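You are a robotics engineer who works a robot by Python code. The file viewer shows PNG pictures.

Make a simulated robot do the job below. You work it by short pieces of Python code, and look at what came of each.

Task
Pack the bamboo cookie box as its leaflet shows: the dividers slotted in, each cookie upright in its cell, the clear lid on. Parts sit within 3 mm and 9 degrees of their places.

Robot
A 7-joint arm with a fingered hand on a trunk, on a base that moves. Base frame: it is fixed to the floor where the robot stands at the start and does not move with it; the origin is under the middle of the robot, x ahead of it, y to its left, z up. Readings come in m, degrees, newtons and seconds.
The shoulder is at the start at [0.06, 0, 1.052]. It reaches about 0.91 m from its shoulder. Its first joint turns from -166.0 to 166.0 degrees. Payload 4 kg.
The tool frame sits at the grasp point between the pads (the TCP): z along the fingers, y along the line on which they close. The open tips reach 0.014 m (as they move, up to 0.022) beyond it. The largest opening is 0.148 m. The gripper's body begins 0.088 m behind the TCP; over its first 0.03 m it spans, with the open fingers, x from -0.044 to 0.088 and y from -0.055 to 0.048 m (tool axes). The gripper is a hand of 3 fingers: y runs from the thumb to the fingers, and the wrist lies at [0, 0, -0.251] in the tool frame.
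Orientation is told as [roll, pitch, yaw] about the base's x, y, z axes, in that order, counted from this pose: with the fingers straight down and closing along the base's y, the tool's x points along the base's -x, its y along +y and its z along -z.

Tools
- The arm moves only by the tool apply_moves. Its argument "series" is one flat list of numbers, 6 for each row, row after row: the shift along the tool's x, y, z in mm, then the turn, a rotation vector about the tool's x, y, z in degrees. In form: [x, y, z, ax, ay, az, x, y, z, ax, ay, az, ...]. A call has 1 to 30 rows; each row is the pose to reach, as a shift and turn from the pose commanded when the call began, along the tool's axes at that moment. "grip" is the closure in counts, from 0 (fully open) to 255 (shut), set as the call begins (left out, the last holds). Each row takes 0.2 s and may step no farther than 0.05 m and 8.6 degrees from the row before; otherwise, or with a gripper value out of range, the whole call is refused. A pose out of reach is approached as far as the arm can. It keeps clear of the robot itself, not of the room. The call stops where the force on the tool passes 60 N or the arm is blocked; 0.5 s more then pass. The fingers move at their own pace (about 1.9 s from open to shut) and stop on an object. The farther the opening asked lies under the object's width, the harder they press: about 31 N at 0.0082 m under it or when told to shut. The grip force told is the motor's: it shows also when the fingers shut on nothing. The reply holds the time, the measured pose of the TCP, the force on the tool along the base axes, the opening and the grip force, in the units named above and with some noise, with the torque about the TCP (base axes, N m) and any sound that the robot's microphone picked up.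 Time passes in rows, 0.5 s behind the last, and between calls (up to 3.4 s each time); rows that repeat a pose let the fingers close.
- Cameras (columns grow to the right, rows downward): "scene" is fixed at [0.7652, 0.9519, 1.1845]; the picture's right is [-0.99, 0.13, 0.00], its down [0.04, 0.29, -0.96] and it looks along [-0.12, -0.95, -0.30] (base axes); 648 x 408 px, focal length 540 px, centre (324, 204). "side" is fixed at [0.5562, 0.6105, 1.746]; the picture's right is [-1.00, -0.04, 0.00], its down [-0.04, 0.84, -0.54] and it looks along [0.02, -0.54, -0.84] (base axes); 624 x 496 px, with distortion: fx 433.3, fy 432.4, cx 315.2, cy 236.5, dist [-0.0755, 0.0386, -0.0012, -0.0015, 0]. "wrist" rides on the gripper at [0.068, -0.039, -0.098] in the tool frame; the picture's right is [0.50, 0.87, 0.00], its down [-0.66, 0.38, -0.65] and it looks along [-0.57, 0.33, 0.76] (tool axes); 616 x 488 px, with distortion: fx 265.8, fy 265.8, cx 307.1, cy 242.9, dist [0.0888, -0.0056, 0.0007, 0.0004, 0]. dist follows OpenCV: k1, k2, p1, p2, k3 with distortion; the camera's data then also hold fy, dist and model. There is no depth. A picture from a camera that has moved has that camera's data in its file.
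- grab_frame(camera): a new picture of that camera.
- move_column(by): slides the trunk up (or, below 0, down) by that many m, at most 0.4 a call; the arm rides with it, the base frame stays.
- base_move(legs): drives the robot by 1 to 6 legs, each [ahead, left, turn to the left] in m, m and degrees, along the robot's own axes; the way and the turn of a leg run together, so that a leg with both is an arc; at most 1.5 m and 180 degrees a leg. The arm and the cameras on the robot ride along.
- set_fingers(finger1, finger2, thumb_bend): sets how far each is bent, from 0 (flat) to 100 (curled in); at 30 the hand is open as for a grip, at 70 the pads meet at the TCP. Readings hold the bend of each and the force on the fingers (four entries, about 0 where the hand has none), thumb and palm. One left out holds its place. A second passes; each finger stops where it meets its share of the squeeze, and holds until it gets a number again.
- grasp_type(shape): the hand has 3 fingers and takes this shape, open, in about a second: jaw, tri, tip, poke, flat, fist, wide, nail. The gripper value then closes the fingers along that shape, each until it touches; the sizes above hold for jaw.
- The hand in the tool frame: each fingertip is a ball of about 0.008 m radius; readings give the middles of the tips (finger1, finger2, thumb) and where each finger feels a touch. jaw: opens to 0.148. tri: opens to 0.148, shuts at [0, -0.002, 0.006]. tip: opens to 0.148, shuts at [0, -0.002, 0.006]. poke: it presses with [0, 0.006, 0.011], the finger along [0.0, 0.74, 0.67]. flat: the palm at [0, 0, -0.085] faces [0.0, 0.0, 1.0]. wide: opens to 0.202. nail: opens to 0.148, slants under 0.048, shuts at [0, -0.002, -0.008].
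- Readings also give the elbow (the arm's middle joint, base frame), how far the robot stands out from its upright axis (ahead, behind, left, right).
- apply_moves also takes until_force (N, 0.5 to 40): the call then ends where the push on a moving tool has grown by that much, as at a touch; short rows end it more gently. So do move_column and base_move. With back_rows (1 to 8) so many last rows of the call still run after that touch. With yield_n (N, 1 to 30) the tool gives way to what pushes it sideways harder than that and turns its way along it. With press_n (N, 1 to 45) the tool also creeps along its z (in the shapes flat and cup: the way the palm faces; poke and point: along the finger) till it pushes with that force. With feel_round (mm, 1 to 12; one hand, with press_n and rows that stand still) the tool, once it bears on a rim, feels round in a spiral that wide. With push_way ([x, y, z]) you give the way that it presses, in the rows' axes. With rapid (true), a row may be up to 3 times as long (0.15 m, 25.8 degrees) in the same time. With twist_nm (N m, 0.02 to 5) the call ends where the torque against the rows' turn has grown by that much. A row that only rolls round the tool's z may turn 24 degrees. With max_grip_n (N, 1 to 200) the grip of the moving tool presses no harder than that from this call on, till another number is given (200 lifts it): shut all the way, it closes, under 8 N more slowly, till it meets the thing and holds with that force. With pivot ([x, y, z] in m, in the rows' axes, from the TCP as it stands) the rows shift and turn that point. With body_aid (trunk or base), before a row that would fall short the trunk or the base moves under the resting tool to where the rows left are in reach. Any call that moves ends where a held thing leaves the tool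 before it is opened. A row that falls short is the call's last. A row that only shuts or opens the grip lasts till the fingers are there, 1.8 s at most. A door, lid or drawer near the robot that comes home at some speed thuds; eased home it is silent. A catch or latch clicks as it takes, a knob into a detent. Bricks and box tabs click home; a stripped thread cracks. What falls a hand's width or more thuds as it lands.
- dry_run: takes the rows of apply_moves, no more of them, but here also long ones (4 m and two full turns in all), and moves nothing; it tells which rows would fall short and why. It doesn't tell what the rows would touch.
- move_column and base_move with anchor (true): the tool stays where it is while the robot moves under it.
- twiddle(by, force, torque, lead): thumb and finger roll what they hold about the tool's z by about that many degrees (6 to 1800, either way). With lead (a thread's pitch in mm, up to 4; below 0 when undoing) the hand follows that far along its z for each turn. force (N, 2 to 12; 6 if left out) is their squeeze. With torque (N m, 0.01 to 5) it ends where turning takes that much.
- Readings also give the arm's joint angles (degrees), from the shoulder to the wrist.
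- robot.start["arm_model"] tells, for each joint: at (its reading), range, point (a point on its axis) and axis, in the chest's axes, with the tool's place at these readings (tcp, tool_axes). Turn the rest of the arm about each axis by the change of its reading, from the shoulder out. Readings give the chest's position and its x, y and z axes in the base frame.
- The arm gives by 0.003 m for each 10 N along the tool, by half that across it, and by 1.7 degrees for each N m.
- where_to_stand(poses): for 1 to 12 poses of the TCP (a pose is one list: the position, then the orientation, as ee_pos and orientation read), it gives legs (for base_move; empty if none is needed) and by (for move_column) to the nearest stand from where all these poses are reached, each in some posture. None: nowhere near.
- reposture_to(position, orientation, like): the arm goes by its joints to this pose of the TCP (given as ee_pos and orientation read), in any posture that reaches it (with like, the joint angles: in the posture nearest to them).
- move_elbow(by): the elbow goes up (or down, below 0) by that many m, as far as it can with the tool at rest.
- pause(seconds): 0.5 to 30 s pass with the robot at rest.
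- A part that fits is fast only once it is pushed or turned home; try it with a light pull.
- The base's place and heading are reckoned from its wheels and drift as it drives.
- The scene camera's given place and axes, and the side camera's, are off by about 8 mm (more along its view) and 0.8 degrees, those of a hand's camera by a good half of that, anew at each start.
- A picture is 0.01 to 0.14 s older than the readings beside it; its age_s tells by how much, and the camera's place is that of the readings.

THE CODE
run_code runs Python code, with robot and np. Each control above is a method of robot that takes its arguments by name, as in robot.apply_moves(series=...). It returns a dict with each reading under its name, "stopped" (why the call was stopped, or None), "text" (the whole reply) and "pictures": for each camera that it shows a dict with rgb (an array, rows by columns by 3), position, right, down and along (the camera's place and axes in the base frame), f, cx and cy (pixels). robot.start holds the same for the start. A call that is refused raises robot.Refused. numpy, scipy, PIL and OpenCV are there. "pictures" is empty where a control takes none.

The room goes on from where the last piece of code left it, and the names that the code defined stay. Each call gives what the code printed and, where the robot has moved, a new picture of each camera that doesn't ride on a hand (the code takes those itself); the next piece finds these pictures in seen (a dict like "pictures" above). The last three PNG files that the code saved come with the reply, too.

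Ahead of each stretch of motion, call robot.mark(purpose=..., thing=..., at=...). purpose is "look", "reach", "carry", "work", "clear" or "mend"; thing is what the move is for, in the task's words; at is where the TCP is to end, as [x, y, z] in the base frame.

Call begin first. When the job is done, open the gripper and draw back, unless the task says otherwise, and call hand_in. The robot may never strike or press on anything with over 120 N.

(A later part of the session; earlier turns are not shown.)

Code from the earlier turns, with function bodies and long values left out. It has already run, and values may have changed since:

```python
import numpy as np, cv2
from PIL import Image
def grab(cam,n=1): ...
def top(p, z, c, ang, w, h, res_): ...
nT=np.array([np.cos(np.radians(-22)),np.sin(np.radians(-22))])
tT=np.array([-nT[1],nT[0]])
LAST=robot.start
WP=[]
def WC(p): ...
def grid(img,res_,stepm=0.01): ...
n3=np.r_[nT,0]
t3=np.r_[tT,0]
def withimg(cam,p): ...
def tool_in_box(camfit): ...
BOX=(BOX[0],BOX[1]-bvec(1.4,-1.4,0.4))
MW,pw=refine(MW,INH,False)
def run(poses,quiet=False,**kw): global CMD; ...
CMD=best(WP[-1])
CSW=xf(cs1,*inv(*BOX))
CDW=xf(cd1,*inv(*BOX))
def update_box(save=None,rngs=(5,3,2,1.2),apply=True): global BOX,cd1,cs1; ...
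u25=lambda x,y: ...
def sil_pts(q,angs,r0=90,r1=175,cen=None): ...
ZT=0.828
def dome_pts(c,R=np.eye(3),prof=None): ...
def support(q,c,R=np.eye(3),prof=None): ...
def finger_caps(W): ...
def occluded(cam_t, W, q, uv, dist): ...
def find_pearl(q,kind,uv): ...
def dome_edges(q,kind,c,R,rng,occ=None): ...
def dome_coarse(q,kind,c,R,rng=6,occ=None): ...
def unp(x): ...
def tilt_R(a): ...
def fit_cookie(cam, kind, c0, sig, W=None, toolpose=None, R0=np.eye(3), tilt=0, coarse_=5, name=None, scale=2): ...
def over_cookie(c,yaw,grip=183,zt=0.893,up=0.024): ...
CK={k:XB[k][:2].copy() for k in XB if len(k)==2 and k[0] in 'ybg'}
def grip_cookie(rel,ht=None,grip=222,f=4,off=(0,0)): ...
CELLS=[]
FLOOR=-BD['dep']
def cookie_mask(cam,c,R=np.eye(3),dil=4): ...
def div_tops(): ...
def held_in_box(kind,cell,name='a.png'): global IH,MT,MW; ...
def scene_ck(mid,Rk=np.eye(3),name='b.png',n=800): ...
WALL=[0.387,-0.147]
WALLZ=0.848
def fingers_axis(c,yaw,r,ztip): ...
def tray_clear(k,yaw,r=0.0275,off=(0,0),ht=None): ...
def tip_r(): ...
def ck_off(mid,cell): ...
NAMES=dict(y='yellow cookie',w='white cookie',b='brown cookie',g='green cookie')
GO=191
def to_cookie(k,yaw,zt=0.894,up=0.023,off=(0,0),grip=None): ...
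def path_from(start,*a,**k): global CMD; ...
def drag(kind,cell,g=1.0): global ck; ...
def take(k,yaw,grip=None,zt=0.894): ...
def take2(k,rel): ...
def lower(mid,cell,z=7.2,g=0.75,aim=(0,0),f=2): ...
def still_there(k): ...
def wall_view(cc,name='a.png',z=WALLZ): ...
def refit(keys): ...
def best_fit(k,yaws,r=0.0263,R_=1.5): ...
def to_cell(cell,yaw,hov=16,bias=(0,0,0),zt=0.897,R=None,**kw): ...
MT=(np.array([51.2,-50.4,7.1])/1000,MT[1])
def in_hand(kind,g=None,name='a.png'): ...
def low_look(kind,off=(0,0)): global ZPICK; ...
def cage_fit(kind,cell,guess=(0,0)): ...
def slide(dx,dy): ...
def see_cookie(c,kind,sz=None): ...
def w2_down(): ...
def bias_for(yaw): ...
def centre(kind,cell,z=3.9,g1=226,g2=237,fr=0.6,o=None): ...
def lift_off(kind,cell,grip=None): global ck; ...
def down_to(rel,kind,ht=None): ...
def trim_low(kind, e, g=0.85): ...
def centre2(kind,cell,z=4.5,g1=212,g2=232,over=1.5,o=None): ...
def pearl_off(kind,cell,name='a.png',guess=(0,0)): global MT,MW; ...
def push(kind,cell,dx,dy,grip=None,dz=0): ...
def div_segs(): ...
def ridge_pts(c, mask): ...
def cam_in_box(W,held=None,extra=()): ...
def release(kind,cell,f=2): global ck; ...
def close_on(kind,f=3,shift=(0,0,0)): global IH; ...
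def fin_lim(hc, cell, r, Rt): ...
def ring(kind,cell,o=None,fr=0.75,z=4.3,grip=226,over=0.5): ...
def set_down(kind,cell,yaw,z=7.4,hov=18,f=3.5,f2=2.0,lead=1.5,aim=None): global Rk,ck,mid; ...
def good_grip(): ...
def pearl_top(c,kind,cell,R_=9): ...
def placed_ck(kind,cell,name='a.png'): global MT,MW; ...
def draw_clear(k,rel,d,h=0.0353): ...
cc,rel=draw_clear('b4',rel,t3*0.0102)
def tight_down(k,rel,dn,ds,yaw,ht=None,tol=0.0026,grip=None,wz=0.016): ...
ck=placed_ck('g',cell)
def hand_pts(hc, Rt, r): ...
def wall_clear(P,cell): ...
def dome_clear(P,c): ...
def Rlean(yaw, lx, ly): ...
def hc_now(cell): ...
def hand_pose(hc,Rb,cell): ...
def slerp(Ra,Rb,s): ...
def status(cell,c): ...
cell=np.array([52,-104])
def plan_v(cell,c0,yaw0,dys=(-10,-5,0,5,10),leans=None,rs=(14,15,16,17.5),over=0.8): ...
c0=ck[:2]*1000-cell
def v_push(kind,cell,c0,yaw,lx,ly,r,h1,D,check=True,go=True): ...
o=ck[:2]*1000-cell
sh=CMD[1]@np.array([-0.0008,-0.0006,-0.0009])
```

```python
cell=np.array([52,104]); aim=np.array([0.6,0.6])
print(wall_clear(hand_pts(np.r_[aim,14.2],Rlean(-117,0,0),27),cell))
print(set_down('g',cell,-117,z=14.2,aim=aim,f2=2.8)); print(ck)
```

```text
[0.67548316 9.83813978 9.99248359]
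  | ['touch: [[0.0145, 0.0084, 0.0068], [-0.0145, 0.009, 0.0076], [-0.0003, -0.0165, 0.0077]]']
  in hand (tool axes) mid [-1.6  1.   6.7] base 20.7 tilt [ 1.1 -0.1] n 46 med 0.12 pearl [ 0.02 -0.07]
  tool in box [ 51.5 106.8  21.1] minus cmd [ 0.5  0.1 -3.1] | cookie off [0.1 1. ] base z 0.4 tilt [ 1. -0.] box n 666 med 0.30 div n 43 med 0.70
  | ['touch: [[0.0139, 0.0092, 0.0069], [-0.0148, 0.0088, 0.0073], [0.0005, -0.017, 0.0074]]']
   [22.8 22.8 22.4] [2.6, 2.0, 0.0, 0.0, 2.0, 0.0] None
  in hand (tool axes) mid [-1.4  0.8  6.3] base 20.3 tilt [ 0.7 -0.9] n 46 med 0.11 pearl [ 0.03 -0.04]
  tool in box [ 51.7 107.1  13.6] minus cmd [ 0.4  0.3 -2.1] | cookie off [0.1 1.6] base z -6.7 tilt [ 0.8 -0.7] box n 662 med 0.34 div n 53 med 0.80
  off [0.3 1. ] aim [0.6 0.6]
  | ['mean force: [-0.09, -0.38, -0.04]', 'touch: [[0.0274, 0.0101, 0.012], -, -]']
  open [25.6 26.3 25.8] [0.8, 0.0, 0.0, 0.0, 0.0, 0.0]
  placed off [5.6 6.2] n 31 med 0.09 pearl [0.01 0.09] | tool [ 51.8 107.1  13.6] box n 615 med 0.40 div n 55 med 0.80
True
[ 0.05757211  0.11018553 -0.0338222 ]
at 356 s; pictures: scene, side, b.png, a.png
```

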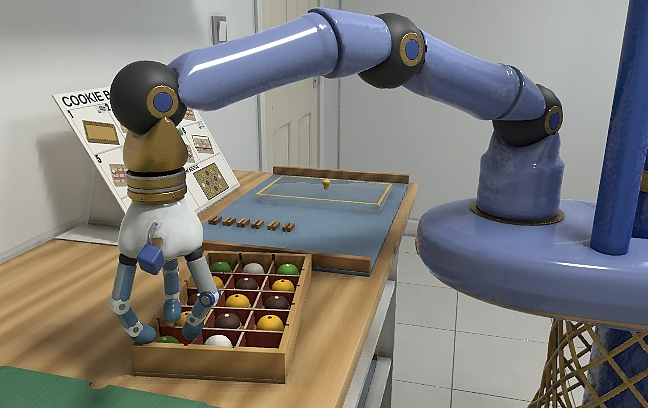

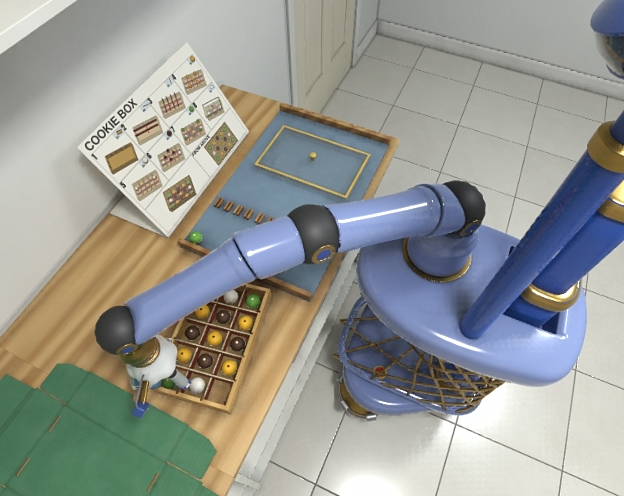

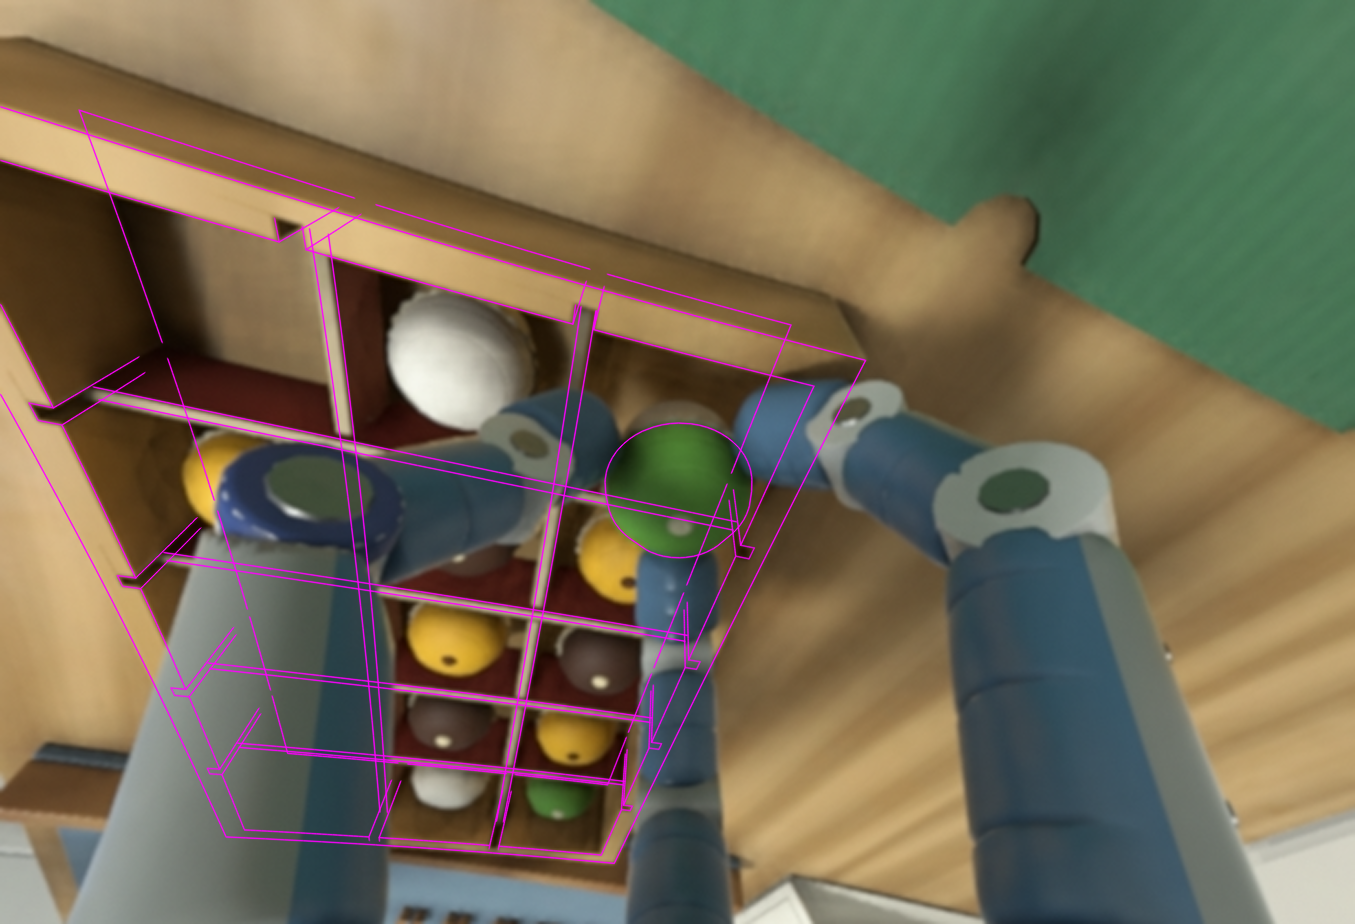

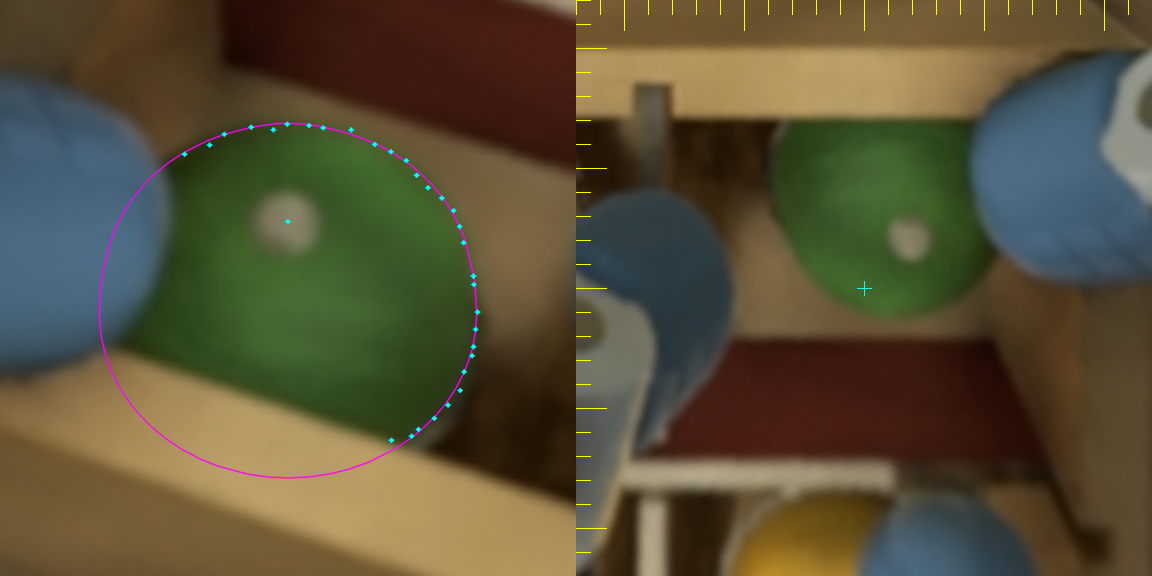

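```python
c0=ck[:2]*1000-cell; status(cell,c0)
def single(cell,c,yaw,lam,r,rho,u,fi=0):
    # pusher fi's ball stands rho behind the cookie (against u), touching it; hand leans lam along u
    Rt=Rlean(yaw,*(lam*u)); P0=hand_pts(np.zeros(3),Rt,r); hc=np.r_[c-rho*u-P0[fi,0,:2],5.]
    for it in range(5):
        d=dome_clear(P0+hc,c)[fi]; hc[2]-=d[0]/max(np.cos(np.radians(d[1])),.5)
    return hc,Rt,dome_clear(P0+hc,c),wall_clear(P0+hc,cell)
u=-c0/np.linalg.norm(c0)
for s in(0,2,4,6,8.3):
    c=c0+u*s; out=[]
    for lam in(0,4,8,11,14,17,20):
        for r in(12,14,16,18,20):
            for rho in np.arange(8,18,0.5):
                hc,Rt,dc,wc=single(cell,c,-117,lam,r,rho,u)
                if wc.min()>0.2 and dc[1:,0].min()>0.4: out.append((rho,lam,r,np.round(hc,1),np.round(dc[0,1],1),np.round(dc[1:,0],1),np.round(wc,1)))
    out.sort(key=lambda o:(-o[0],o[1])); print('s',s)
    for o in out[:7]: print('   ',o)
```

```text
hc [-0.4  1.5 13.6] walls [0.2 9.3 9.2] dome [[9.4, 23.1, -131.8], [16.4, 47.9, 91.9], [17.0, 49.2, -3.4]] forces [0.8, 0.0, 0.0, 0.0, 0.0, 0.0]
s 0
    (np.float64(10.0), 8, 18, array([-0.9,  0.4,  4.1]), np.float64(13.3), array([3.9, 4.5]), array([0.2, 1.8, 1.4]))
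    (np.float64(10.0), 11, 16, array([0.4, 1.6, 3.5]), np.float64(13.3), array([0.5, 1.2]), array([0.4, 2.5, 2.2]))
    (np.float64(9.5), 4, 20, array([-2.4, -1.2,  5.4]), np.float64(9.9), array([8.1, 8.7]), array([0.3, 1.4, 1.1]))
    (np.float64(9.5), 8, 16, array([0.2, 1.4, 4.5]), np.float64(9.9), array([1.7, 2.4]), array([0.5, 3.7, 3.3]))
    (np.float64(9.5), 8, 18, array([-1.2, -0. ,  4.2]), np.float64(9.9), array([4.2, 4.9]), array([0.6, 1.7, 1.3]))
    (np.float64(9.5), 11, 16, array([0.1, 1.3, 3.6]), np.float64(9.9), array([0.9, 1.6]), array([0.8, 2.4, 2.1]))
    (np.float64(9.0), 4, 14, array([1.5, 2.7, 5.9]), np.float64(6.6), array([1.4, 1.8]), array([0.2, 7. , 6.5]))
s 2
    (np.float64(11.5), 8, 18, array([-1.2, -0. ,  3.6]), np.float64(23.7), array([2.6, 3.4]), array([0.2, 1.2, 0.8]))
    (np.float64(11.0), 4, 20, array([-2.7, -1.6,  5. ]), np.float64(20.2), array([6.9, 7.6]), array([0.3, 0.9, 0.6]))
    (np.float64(11.0), 8, 16, array([-0.1,  1. ,  4.1]), np.float64(20.2), array([0.6, 1.4]), array([0.5, 3.2, 2.8]))
    (np.float64(11.0), 8, 18, array([-1.5, -0.4,  3.8]), np.float64(20.2), array([3.1, 3.8]), array([0.6, 1.2, 0.7]))
    (np.float64(10.5), 4, 14, array([1.1, 2.3, 5.5]), np.float64(16.7), array([0.6, 1. ]), array([0.3, 6.6, 6.1]))
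    (np.float64(10.5), 4, 16, array([-0.3,  0.9,  5.4]), np.float64(16.7), array([2.3, 2.9]), array([0.4, 4.7, 4.2]))
    (np.float64(10.5), 4, 18, array([-1.7, -0.5,  5.3]), np.float64(16.7), array([4.7, 5.3]), array([0.5, 2.8, 2.2]))
s 4
    (np.float64(12.0), 4, 16, array([-0.6,  0.5,  4.8]), np.float64(23.4), array([1.2, 1.8]), array([0.3, 4. , 3.5]))
    (np.float64(12.0), 4, 18, array([-2. , -0.9,  4.7]), np.float64(23.4), array([3.4, 4.2]), array([0.4, 2.1, 1.5]))
    (np.float64(11.5), 0, 18, array([-2.1, -1. ,  6.2]), np.float64(23.7), array([5.1, 5.7]), array([0.2, 3.6, 3.1]))
    (np.float64(11.5), 0, 20, array([-3.5, -2.4,  6.2]), np.float64(23.7), array([7.8, 8.4]), array([0.4, 2.3, 2.1]))
    (np.float64(11.5), 4, 16, array([-0.9,  0.1,  5. ]), np.float64(23.7), array([1.6, 2.2]), array([0.7, 4. , 3.5]))
    (np.float64(11.5), 4, 18, array([-2.3, -1.3,  4.9]), np.float64(23.7), array([3.9, 4.6]), array([0.9, 2. , 1.5]))
    (np.float64(11.0), 0, 14, array([0.4, 1.5, 6.4]), np.float64(20.2), array([1.7, 2. ]), array([0.3, 7.3, 6.7]))
s 6
    (np.float64(13.5), 4, 18, array([-2.3, -1.3,  4. ]), np.float64(22.6), array([2.2, 3. ]), array([0.3, 1.3, 0.8]))
    (np.float64(13.0), 0, 20, array([-3.8, -2.8,  5.5]), np.float64(22.9), array([6.5, 7.2]), array([0.2, 1.6, 1.4]))
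    (np.float64(13.0), 4, 18, array([-2.7, -1.7,  4.3]), np.float64(22.9), array([2.6, 3.4]), array([0.7, 1.3, 0.8]))
    (np.float64(12.5), 0, 16, array([-1.4, -0.3,  5.7]), np.float64(23.2), array([2.2, 2.7]), array([0.3, 4.7, 4.2]))
    (np.float64(12.5), 0, 18, array([-2.8, -1.8,  5.7]), np.float64(23.2), array([4.3, 5. ]), array([0.5, 2.9, 2.5]))
    (np.float64(12.5), 0, 20, array([-4.2, -3.2,  5.7]), np.float64(23.2), array([6.9, 7.6]), array([0.6, 1.8, 1.6]))
    (np.float64(12.5), 4, 16, array([-1.6, -0.6,  4.6]), np.float64(23.2), array([0.8, 1.5]), array([1. , 3.3, 2.8]))
s 8.3
    (np.float64(14.0), 0, 16, array([-1.9, -0.9,  5.1]), np.float64(22.3), array([1.1, 1.7]), array([0.2, 3.9, 3.3]))
    (np.float64(14.0), 0, 18, array([-3.3, -2.3,  5.1]), np.float64(22.3), array([3.1, 3.9]), array([0.4, 2.1, 1.7]))
    (np.float64(14.0), 0, 20, array([-4.7, -3.8,  5.1]), np.float64(22.3), array([5.6, 6.4]), array([0.6, 1. , 0.9]))
    (np.float64(13.5), 0, 16, array([-2.2, -1.3,  5.3]), np.float64(22.6), array([1.4, 2. ]), array([0.6, 3.8, 3.3]))
    (np.float64(13.5), 0, 18, array([-3.6, -2.7,  5.3]), np.float64(22.6), array([3.5, 4.2]), array([0.8, 2.1, 1.7]))
    (np.float64(13.5), 0, 20, array([-5. , -4.1,  5.3]), np.float64(22.6), array([6. , 6.8]), array([1. , 1.2, 1.1]))
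    (np.float64(13.0), 0, 16, array([-2.6, -1.7,  5.5]), np.float64(22.9), array([1.8, 2.4]), array([1. , 3.8, 3.3]))
at 356 s; pictures: none, as the robot has not moved
```

```python
def ball_pose(b,yaw,lam,r,u,fi=0):
    Rt=Rlean(yaw,*(lam*u)); return np.array(b)-hand_pts(np.zeros(3),Rt,r)[fi,0],Rt
r_=17.3; hc,Rt,dc,wc=single(cell,c0,-117,9,r_,9.7,u); print(hc,dc,wc)
h1=hc-[0,0,0.25]; h0=hc_now(cell); Rn=BOX[0].T@CMD[1]
pts=[(h0+(h1-h0)*[a,a,b],slerp(Rn,Rt,a)) for a,b in[(0.25,-0.02),(0.7,0.25),(1,0.65),(1,0.92),(1,1)]]
for i,(h,R) in enumerate(pts):
    P=hand_pts(h,R,22 if i==0 else r_); print('  ',np.round(h,1),'walls',np.round(wall_clear(P,cell),1),'dome',np.round(dome_clear(P,c0)[:,0],1))
rows=[hand_pose(h,R,cell) for h,R in pts]
robot.mark(purpose='mend',thing=NAMES['g'],at=rows[-1][0].tolist())
run(rows,grip=223,max_grip_n=9,quiet=True); o=pearl_off('g',cell,'c.png'); print(tip_r()); status(cell,c0)
```

```text
[-0.61400693  0.57998641  3.95533091] [[   0.           11.26822572 -132.01351517]
 [   2.89167762   54.91216922   87.47724553]
 [   3.58360661   55.86968335    1.06584982]] [0.52245029 2.04976044 1.63837976]
   [-0.5  1.2 13.8] walls [2.6 9.7 9.4] dome [ 9.  13.3 14.2]
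   [-0.5  0.8 11.1] walls [4.1 8.6 8. ] dome [6.2 8.  8.7]
   [-0.6  0.6  7.2] walls [2.4 4.8 4.4] dome [3.2 4.8 5.5]
   [-0.6  0.6  4.5] walls [0.8 2.5 2.1] dome [0.5 3.2 3.9]
   [-0.6  0.6  3.7] walls [0.4 1.8 1.4] dome [-0.2  2.7  3.4]
  | ['touch: [[0.0096, 0.0041, 0.0129], [-0.0071, 0.007, 0.0128], -]']
  pearl [2.7 4.3] tool [ 51.4 106.9   4.4] box n 614 med 0.28 div n 64 med 0.78
[13.1 13.1 14. ]
  hc [-0.8  1.4  4.2] walls [1.7 4.7 3.4] dome [[-0.8, 3.9, -123.8], [-0.3, 39.5, 82.5], [1.4, 49.6, 1.6]] forces [1.2, 0.5, 0.0, 0.0, 0.0, 0.0]
at 357 s; pictures: scene, side, c.png
```

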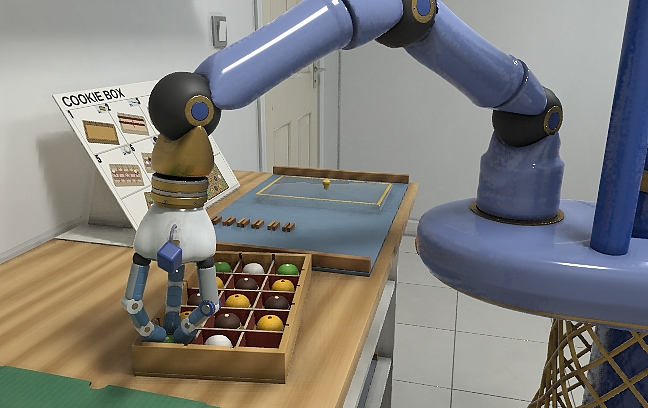

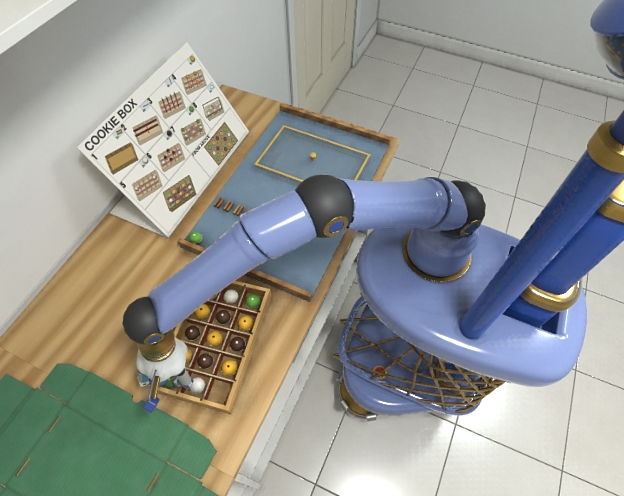

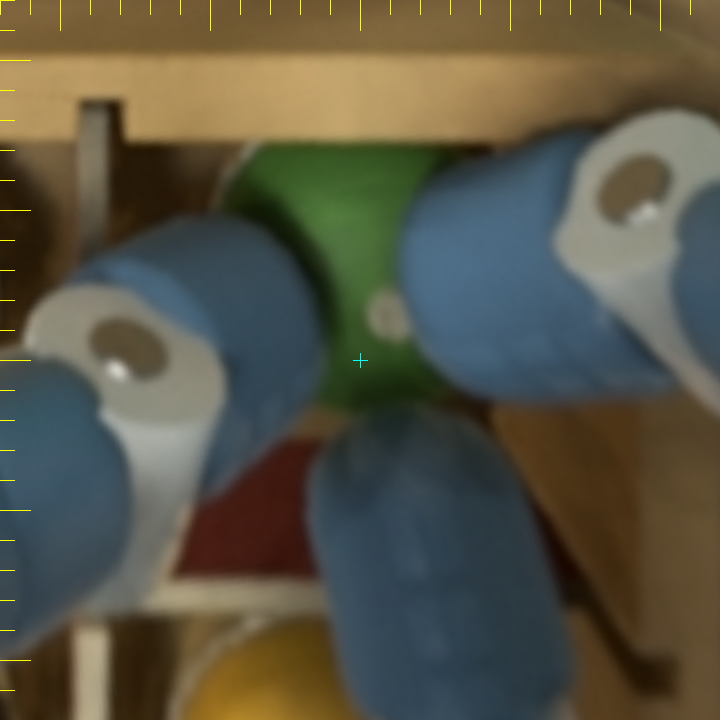

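```python
c1=np.array([2.9,4.4]); r_=tip_r(); h0=hc_now(cell); R0m=MT[1]; Rn=BOX[0].T@CMD[1]
b0=hand_pts(h0,R0m,r_)[0,0]; D=np.r_[-c1*1.05,-0.1]; rows=[]
for s in(0.2,0.5,0.82,1):
    dR=Rlean(-117,*((9-3*min(1,2*s))*u))@Rn.T; Rm=dR@R0m; h=b0+D*s-hand_pts(np.zeros(3),Rm,r_)[0,0]
    P=hand_pts(h,Rm,r_); print(np.round(h,1),np.round(wall_clear(P,cell),1),np.round(dome_clear(P,c1*(1-s)),1).tolist())
    p,_=hand_pose(h,Rm,cell); rows.append((p,BOX[0]@dR@Rn))
robot.mark(purpose='mend',thing=NAMES['g'],at=rows[-1][0].tolist())
run(rows,quiet=True); o=pearl_off('g',cell,'c.png'); print(tip_r()); status(cell,o)
```

```text
[-1.3  0.5  4.5] [2.3 4.7 3.5] [[-0.5, 7.6, -131.6], [-1.0, 27.1, 91.5], [-0.0, 36.5, -4.0]]
[-2.2 -0.8  4.9] [3.  4.6 3.6] [[-0.5, 7.0, -131.6], [-0.4, 25.9, 91.1], [0.5, 34.8, -3.6]]
[-3.1 -2.3  4.9] [4.1 3.9 3.1] [[-0.6, 6.5, -131.7], [-0.4, 26.4, 90.9], [0.5, 35.1, -3.3]]
[-3.7 -3.1  4.8] [4.7 3.4 2.8] [[-0.6, 6.2, -131.8], [-0.4, 26.7, 90.8], [0.5, 35.3, -3.2]]
  | ['touch: [[0.0153, 0.0047, 0.0147], [-0.0218, 0.007, 0.0113], -]']
  pearl [0.5 1.3] tool [ 48.7 102.3   4.8] box n 693 med 0.31 div n 62 med 1.00
[18.  18.2 17.3]
  hc [-3.5 -3.3  4.7] walls [2.8 0.5 1. ] dome [[0.8, 22.7, -136.5], [3.7, 55.6, 93.4], [2.6, 50.6, -0.7]] forces [2.3, 0.7, 0.0, 0.0, 0.0, 0.0]
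at 358 s; pictures: scene, side, c.png
```

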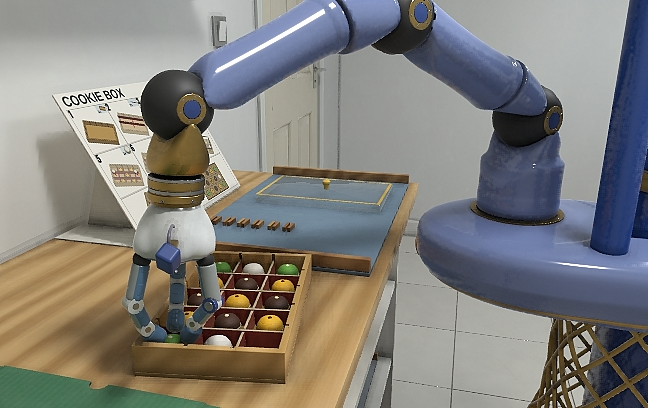

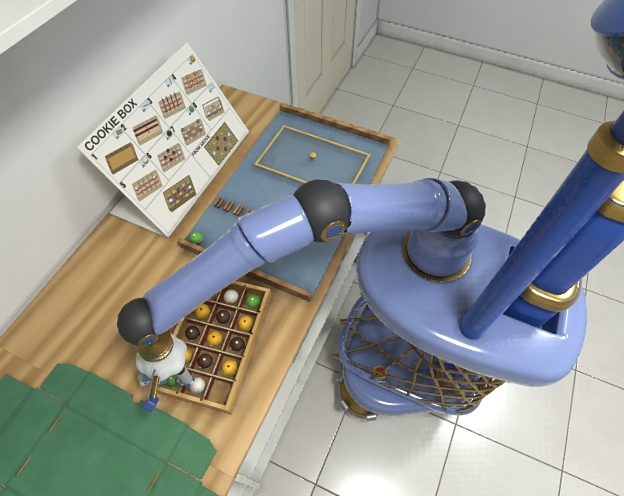

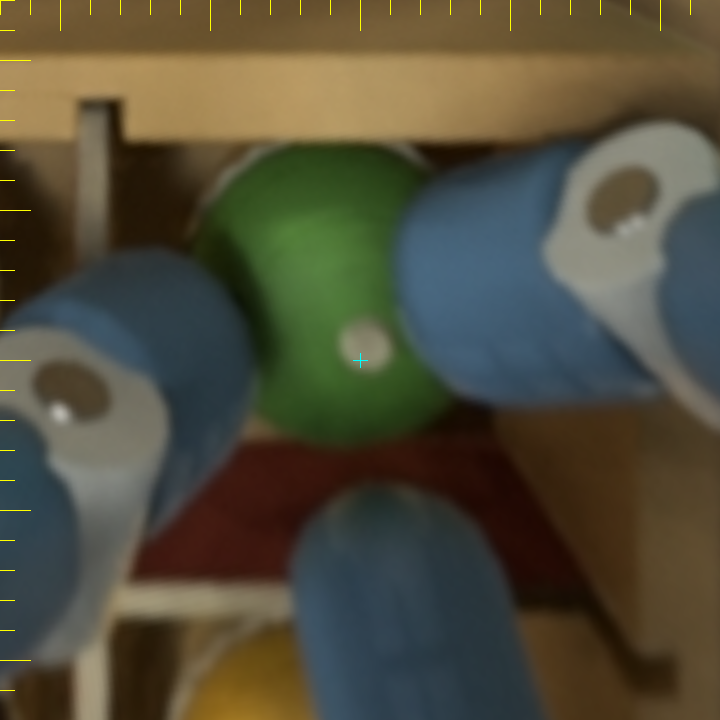

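```python
lift_off('g',cell); o=ck[:2]*1000-cell; update_box()
print(LAST['ee_pos'],LAST['chest'] if 'chest' in LAST else [k for k in LAST.keys()])
S=withimg(CDW,grab('side',4)); Sc=withimg(CSW,grab('scene',4))
c=CK['g4']; print(c@nT,c@tT,WALL,WALLZ)
a=grid(top(S,ZT+0.02,c,-22,0.16,0.12,0.0002),0.0002,0.01); Image.fromarray(a).save('d.png')
```

```text
placed off [0.6 0.5] n 46 med 0.16 pearl [ 0.12 -0.14] | tool [ 48.1 101.6  29.1] box n 781 med 0.21 div n 53 med 0.60
  box moved [ 0.04 -0.  ] -0.02 med 0.11 572
[0.8512, 0.3852, 0.8868] ['stopped', 'text', 'time', 'ee_pos', 'orientation', 'force', 'moment', 'gripper_width', 'finger_force', 'shape', 'bend', 'finger forces', 'fingertips', 'joint angles', 'elbow', "joints allow a turn about the tool's z of", 'trunk travel left (down, up)', 'robot x, y, heading', 'stands out', 'chest position', 'chest axes', 'pictures']
0.7961405025940524 0.36652460500806094 [0.387, np.float64(-0.15259234163201285)] 0.848
at 360 s; pictures: scene, side, a.png, d.png
```

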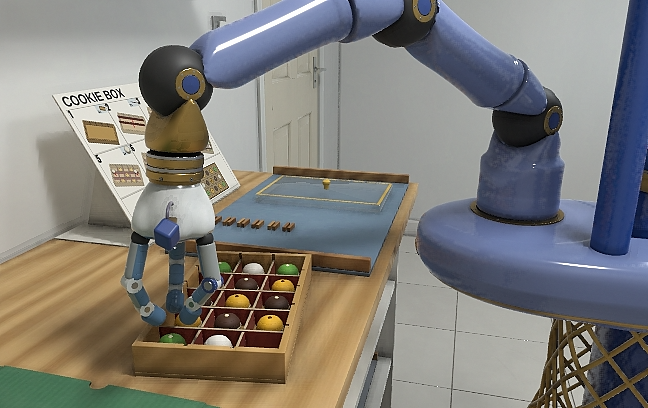

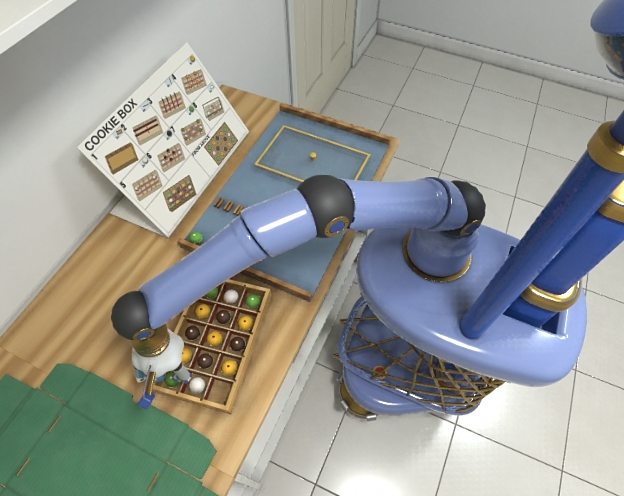

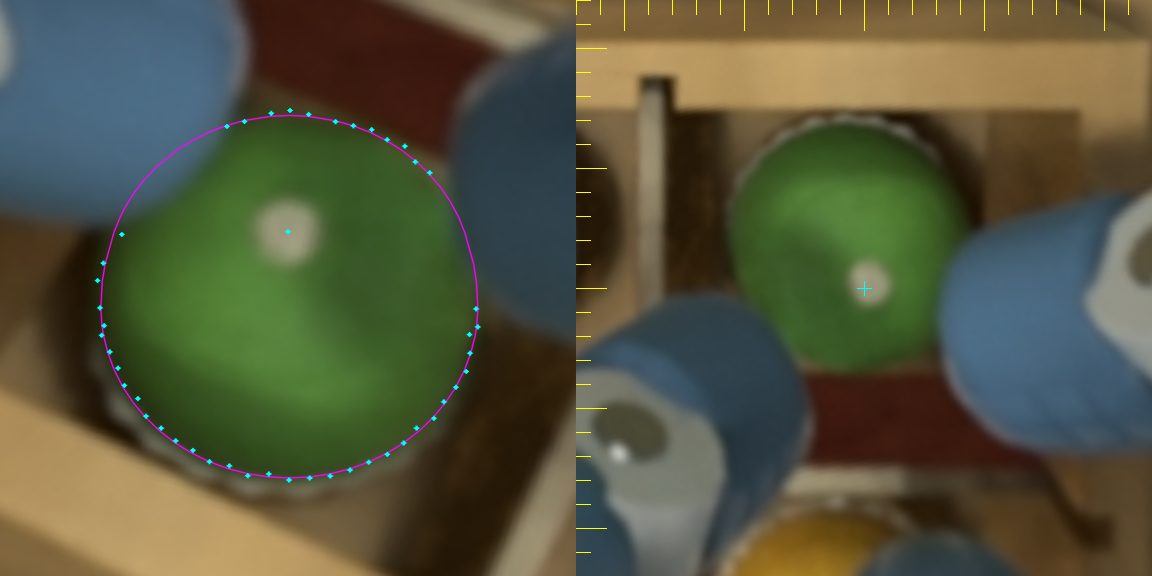

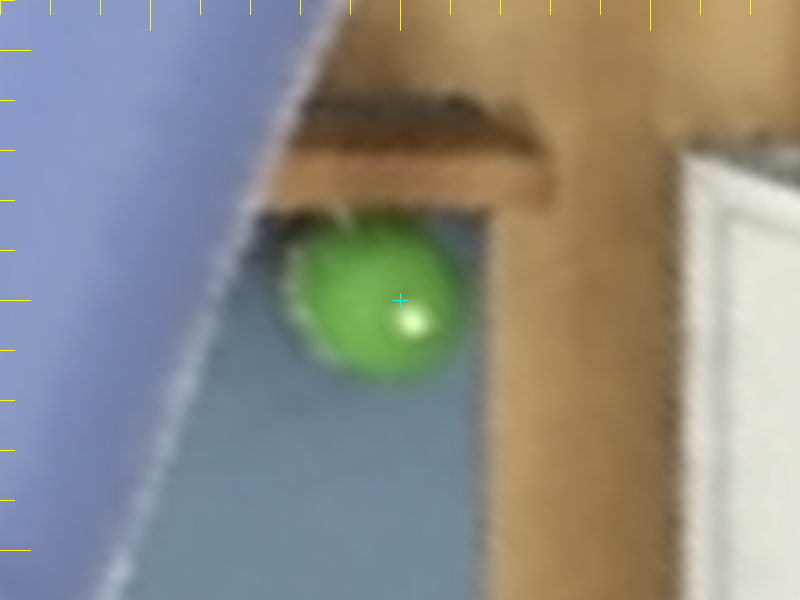

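```python
CELLS.append(('g',52,104)); CK.pop('g3')
def check_cells(cells,W=None,cam=None):
    W=WP[-1] if W is None else W; c=MW if cam is None else cam; tt,Rt=tool_in_box(c)
    for kind,x,y in cells:
        try:
            k,_,i2,img=fit_cookie(c,kind,[x/1000,y/1000,FLOOR],[0.02,0.02,0.0002],W,(tt,Rt),tilt=0,coarse_=4); print('  ',kind,x,y,np.round(k[:2]*1000-[x,y],1),i2)
        except Exception as e: print(kind,x,y,e)
    return img
img=check_cells([('y',52,52),('w',0,104)]); Image.fromarray(img).save('b.png')
cc,rel=to_cookie('g4',-142,grip=216); wall_view(cc)
```

```text
y 52 52 [-0.9 -0.2] n 36 med 0.21 pearl [ 0.11 -0.18]
   w 0 104 [-1.1  1. ] n 39 med 0.44
t 362.2 pos [0.877, 0.044, 0.8717] ori [-0.2, -0.1, -141.7] F [0.9, 0.1, -0.5] M [-0.02, -0.02, -0.03] w 0.0239 gf 0.0 stop None
  cookie [0.8734 0.0399 0.8276] from tool [ -3.3  -3.7 -44.4] tool-cmd [ 0.7  1.1 -1.6] n 22 med 0.18 pearl [-0.02  0.09]
Traceback (most recent call last):
  File "code185", line 10, in <module>
    cc,rel=to_cookie('g4',-142,grip=216); wall_view(cc)
           ~~~~~~~~~^^^^^^^^^^^^^^^^^^^^
  File "code106", line 9, in to_cookie
    return see_cookie(c,k[0])
  File "code131", line 2, in see_cookie
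    def see_cookie(c,kind,sz=None): return _see(c,kind,sz or(0.0002 if kind=='w' else 0.001))
                                           ~~~~^^^^^^^^^^^^^^^^^^^^^^^^^^^^^^^^^^^^^^^^^^^^^^
  File "code115", line 18, in see_cookie
    assert int(info.split()[1])>=28 and float(info.split()[3])<0.4
           ^^^^^^^^^^^^^^^^^^^^^^^^^^^^^^^^^^^^^^^^^^^^^^^^^^^^^^^
AssertionError
at 362 s; pictures: scene, side, b.png, d.png
```

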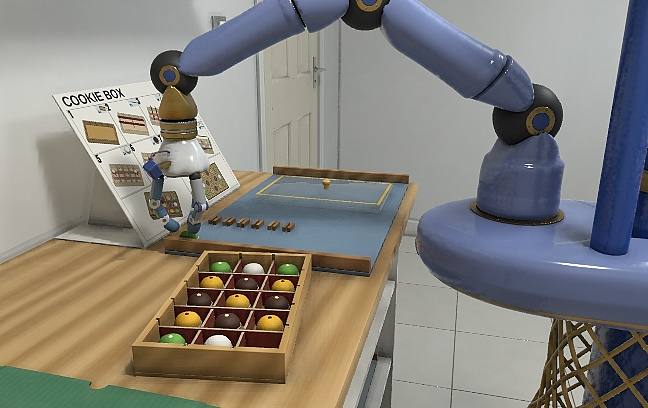

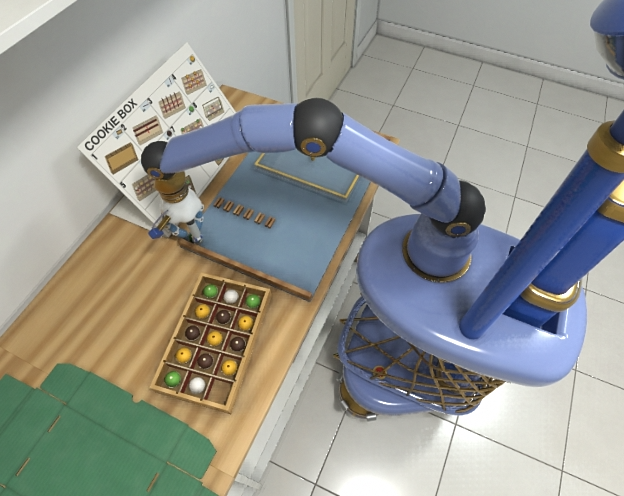

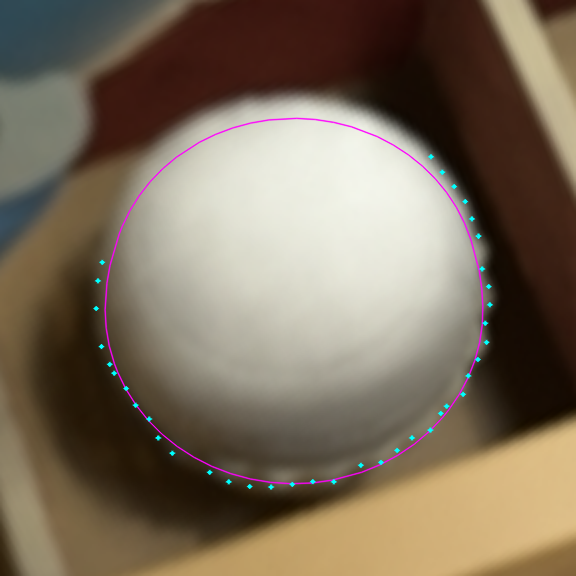

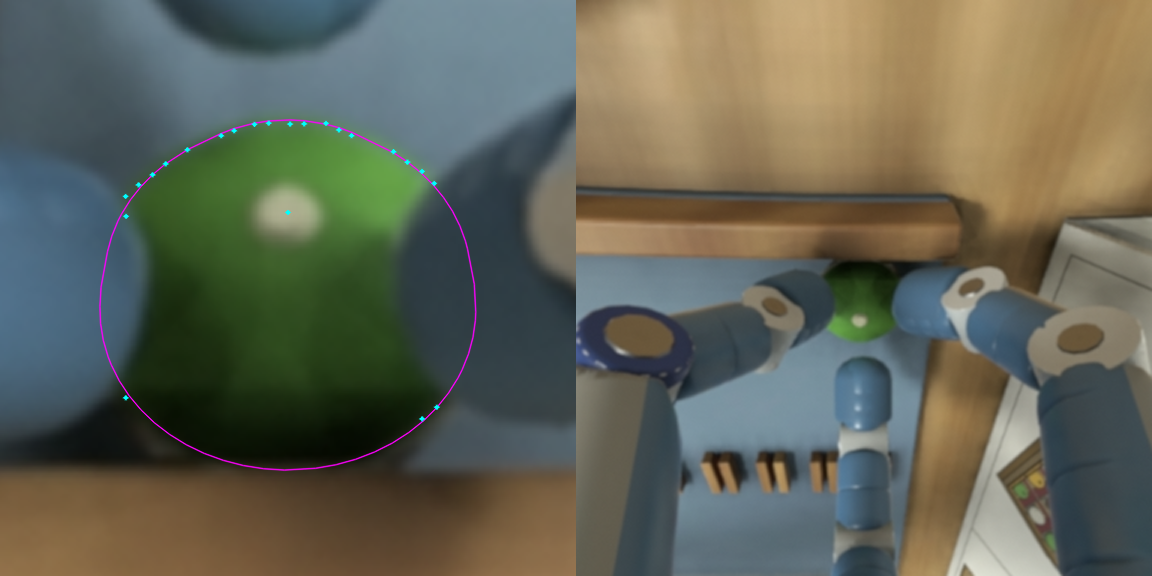

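```python
cc=np.array([0.8734,0.0399,0.8276]); rel=np.array([-3.3,-3.7,-44.4])/1000; wall_view(cc); print(tip_r(),CMD[0],cc@t3)
```

```text
[19.6 19.6 19.3] [0.8760129  0.04252708 0.8736    ] 0.36417603448667235
at 362 s; pictures: a.png
```

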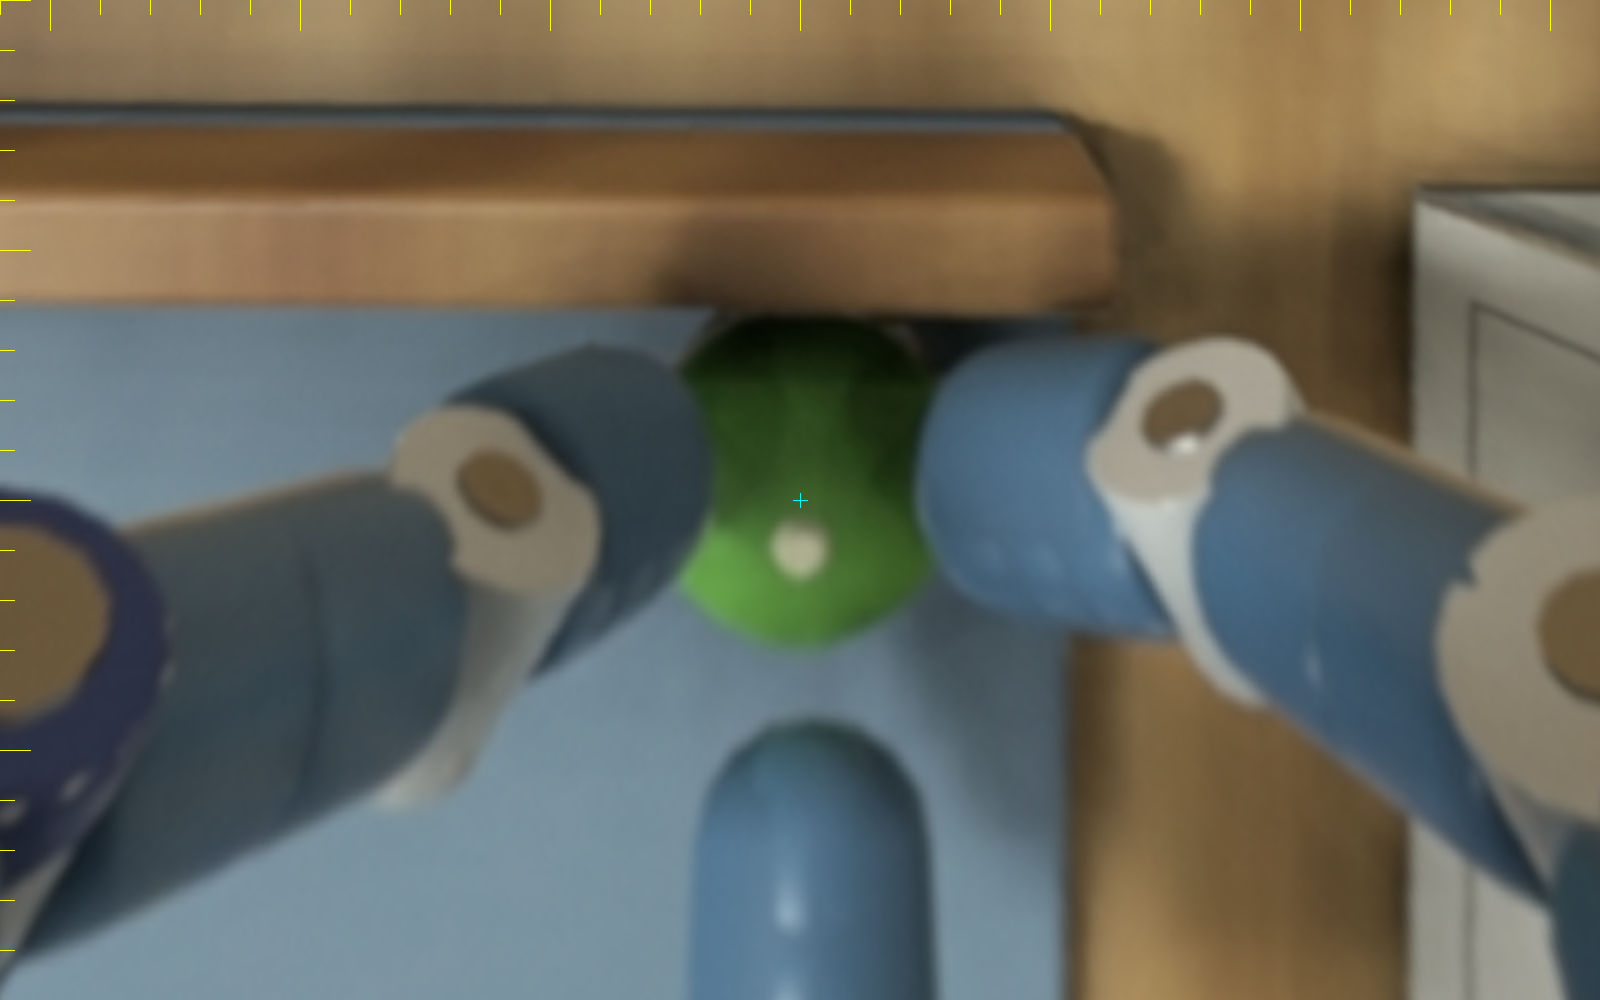

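```python
cc,rel=draw_clear('g4',rel,-t3*0.0165-n3*0.001,h=0.0352)
```

```text
[19.6 19.6 19.3] [0.3, 0.0, 0.0, 0.1, 0.2, 0.1] [0.5, 0.1, -0.1]
  cookie [0.8658 0.0277 0.8286] from tool [  0.3   3.3 -34.4] tilt [ 0.3 -2. ] n 35 med 0.15 pearl [0.04 0.08]
at 364 s; pictures: scene, side, d.png, a.png
```

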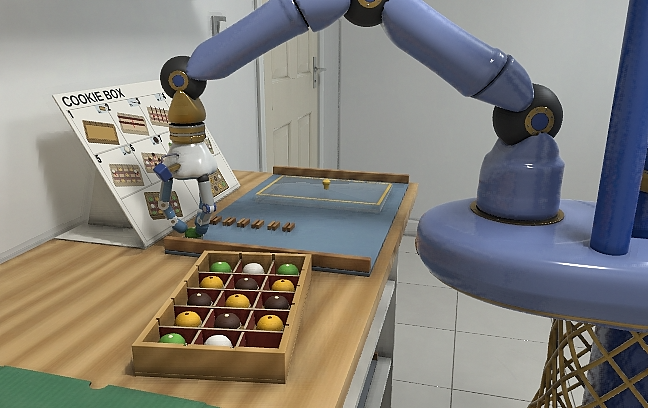

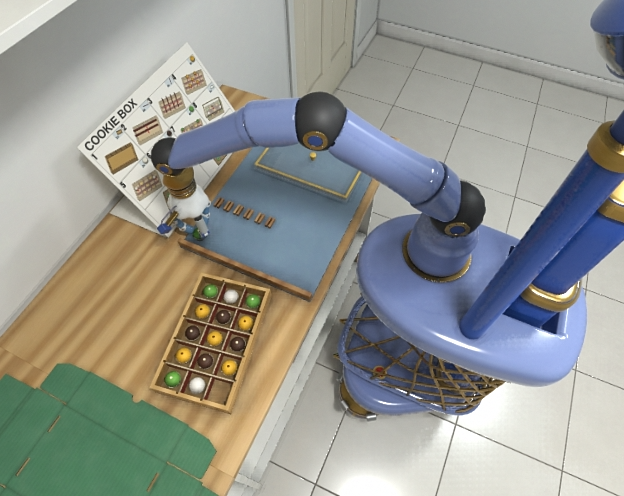

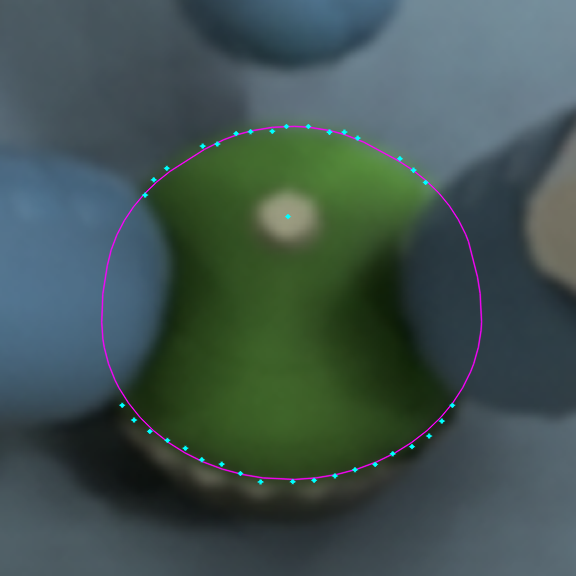

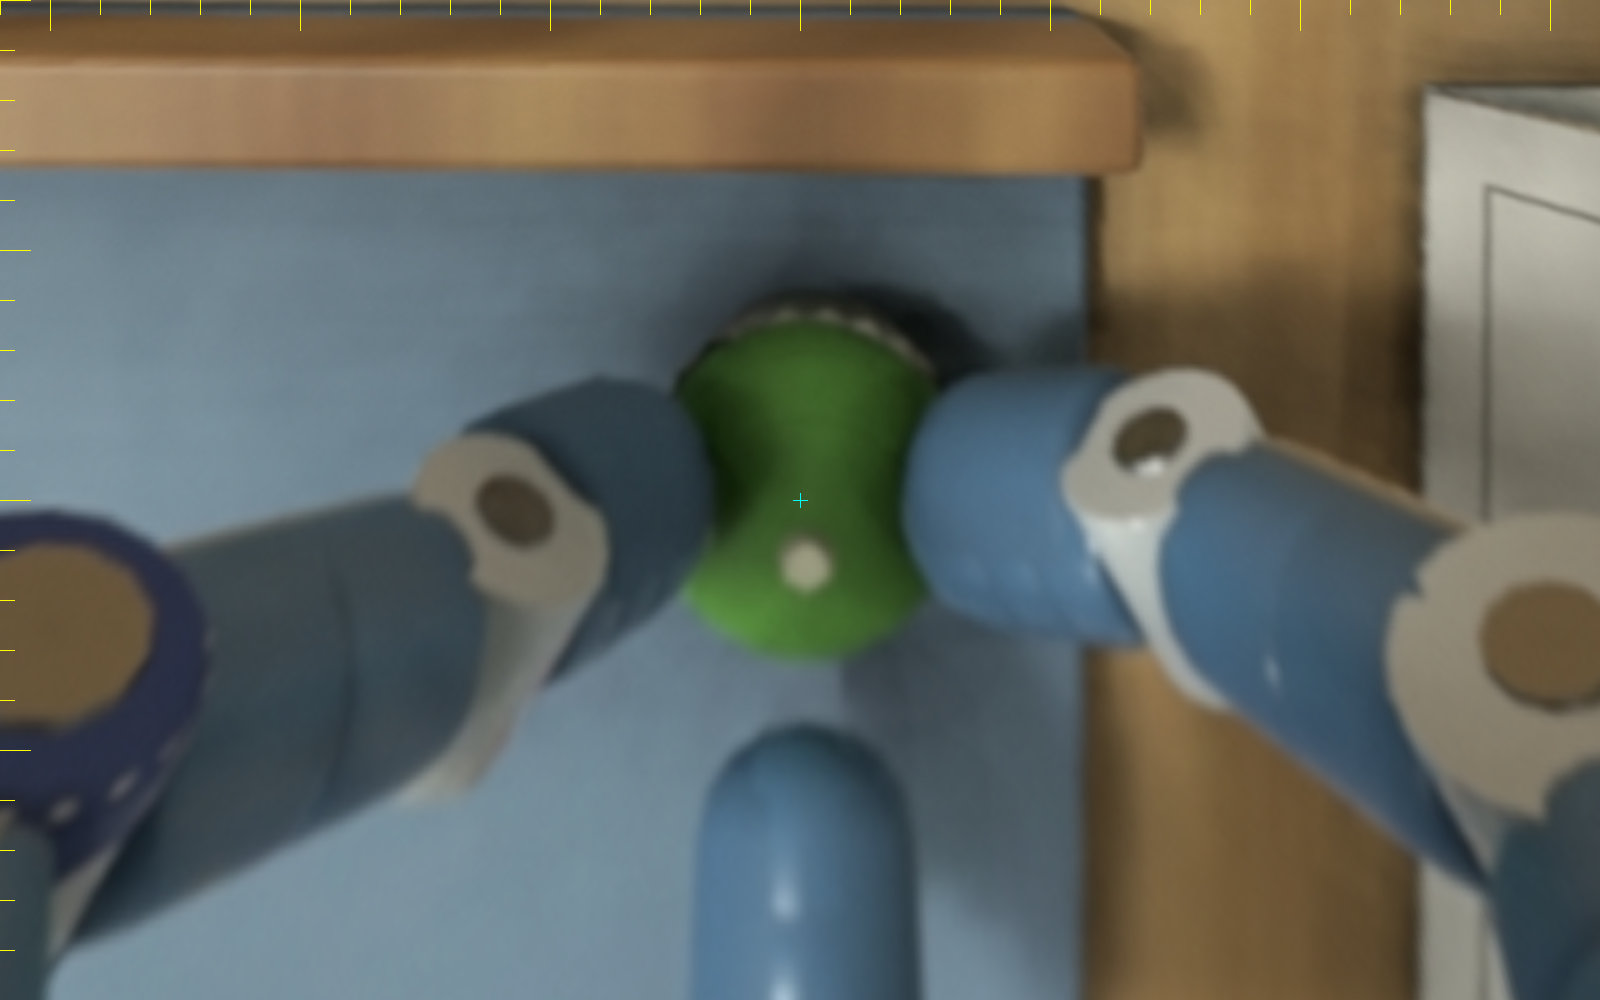

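```python
ok=tight_down('g4',rel,0,0,-142,ht=0.0164,grip=GO,wz=0.012,tol=0.002); print(ok)
if ok: print(close_on('g'),good_grip())
```

```text
None [0.0, -0.4, 0.2]
  cookie in tool axes [-1.6  1.2 20.5] n 56 med 0.16 pearl [-0.27  0.08] forces [0.1, 0.0, 0.0, 0.0, 0.0, 0.1]
  cookie from hand centre (n,s) [ 0.3 -1. ]
False
at 365 s; pictures: scene, side
```

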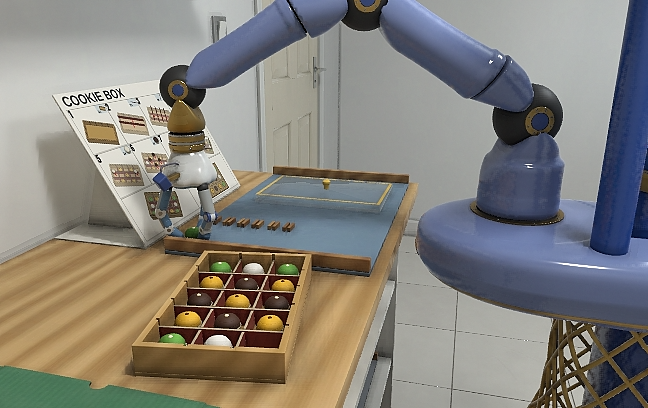

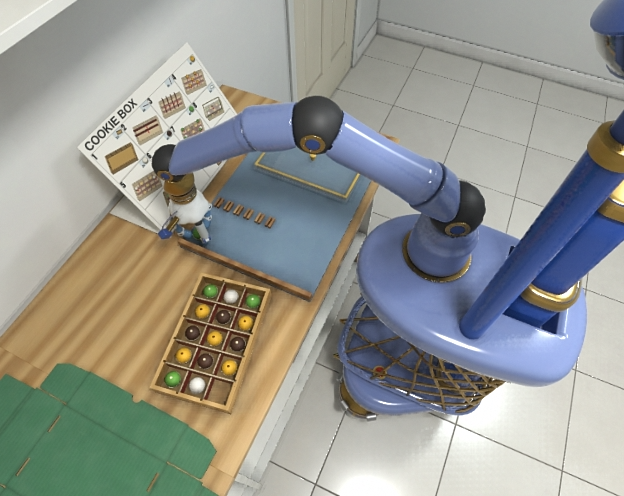

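```python
print(close_on('g',shift=CMD[1]@np.array([-0.0003,0.0005,-0.002])),good_grip())
```

```text
| ['touch: [[0.0133, 0.0092, 0.0066], [-0.015, 0.0088, 0.0084], [-0.0002, -0.0164, 0.0078]]']
  closed [22.5 24.3 21.2] [1.6 1.4 1.6] 0.0295 tip z [0.0059 0.0061 0.0063]
  in hand (tool axes) mid [-1.6  0.9  8. ] base 22.0 tilt [-1.8 -1.6] n 41 med 0.09 pearl [ 0.02 -0.09]
True True
at 366 s; pictures: scene, side, c.png
```

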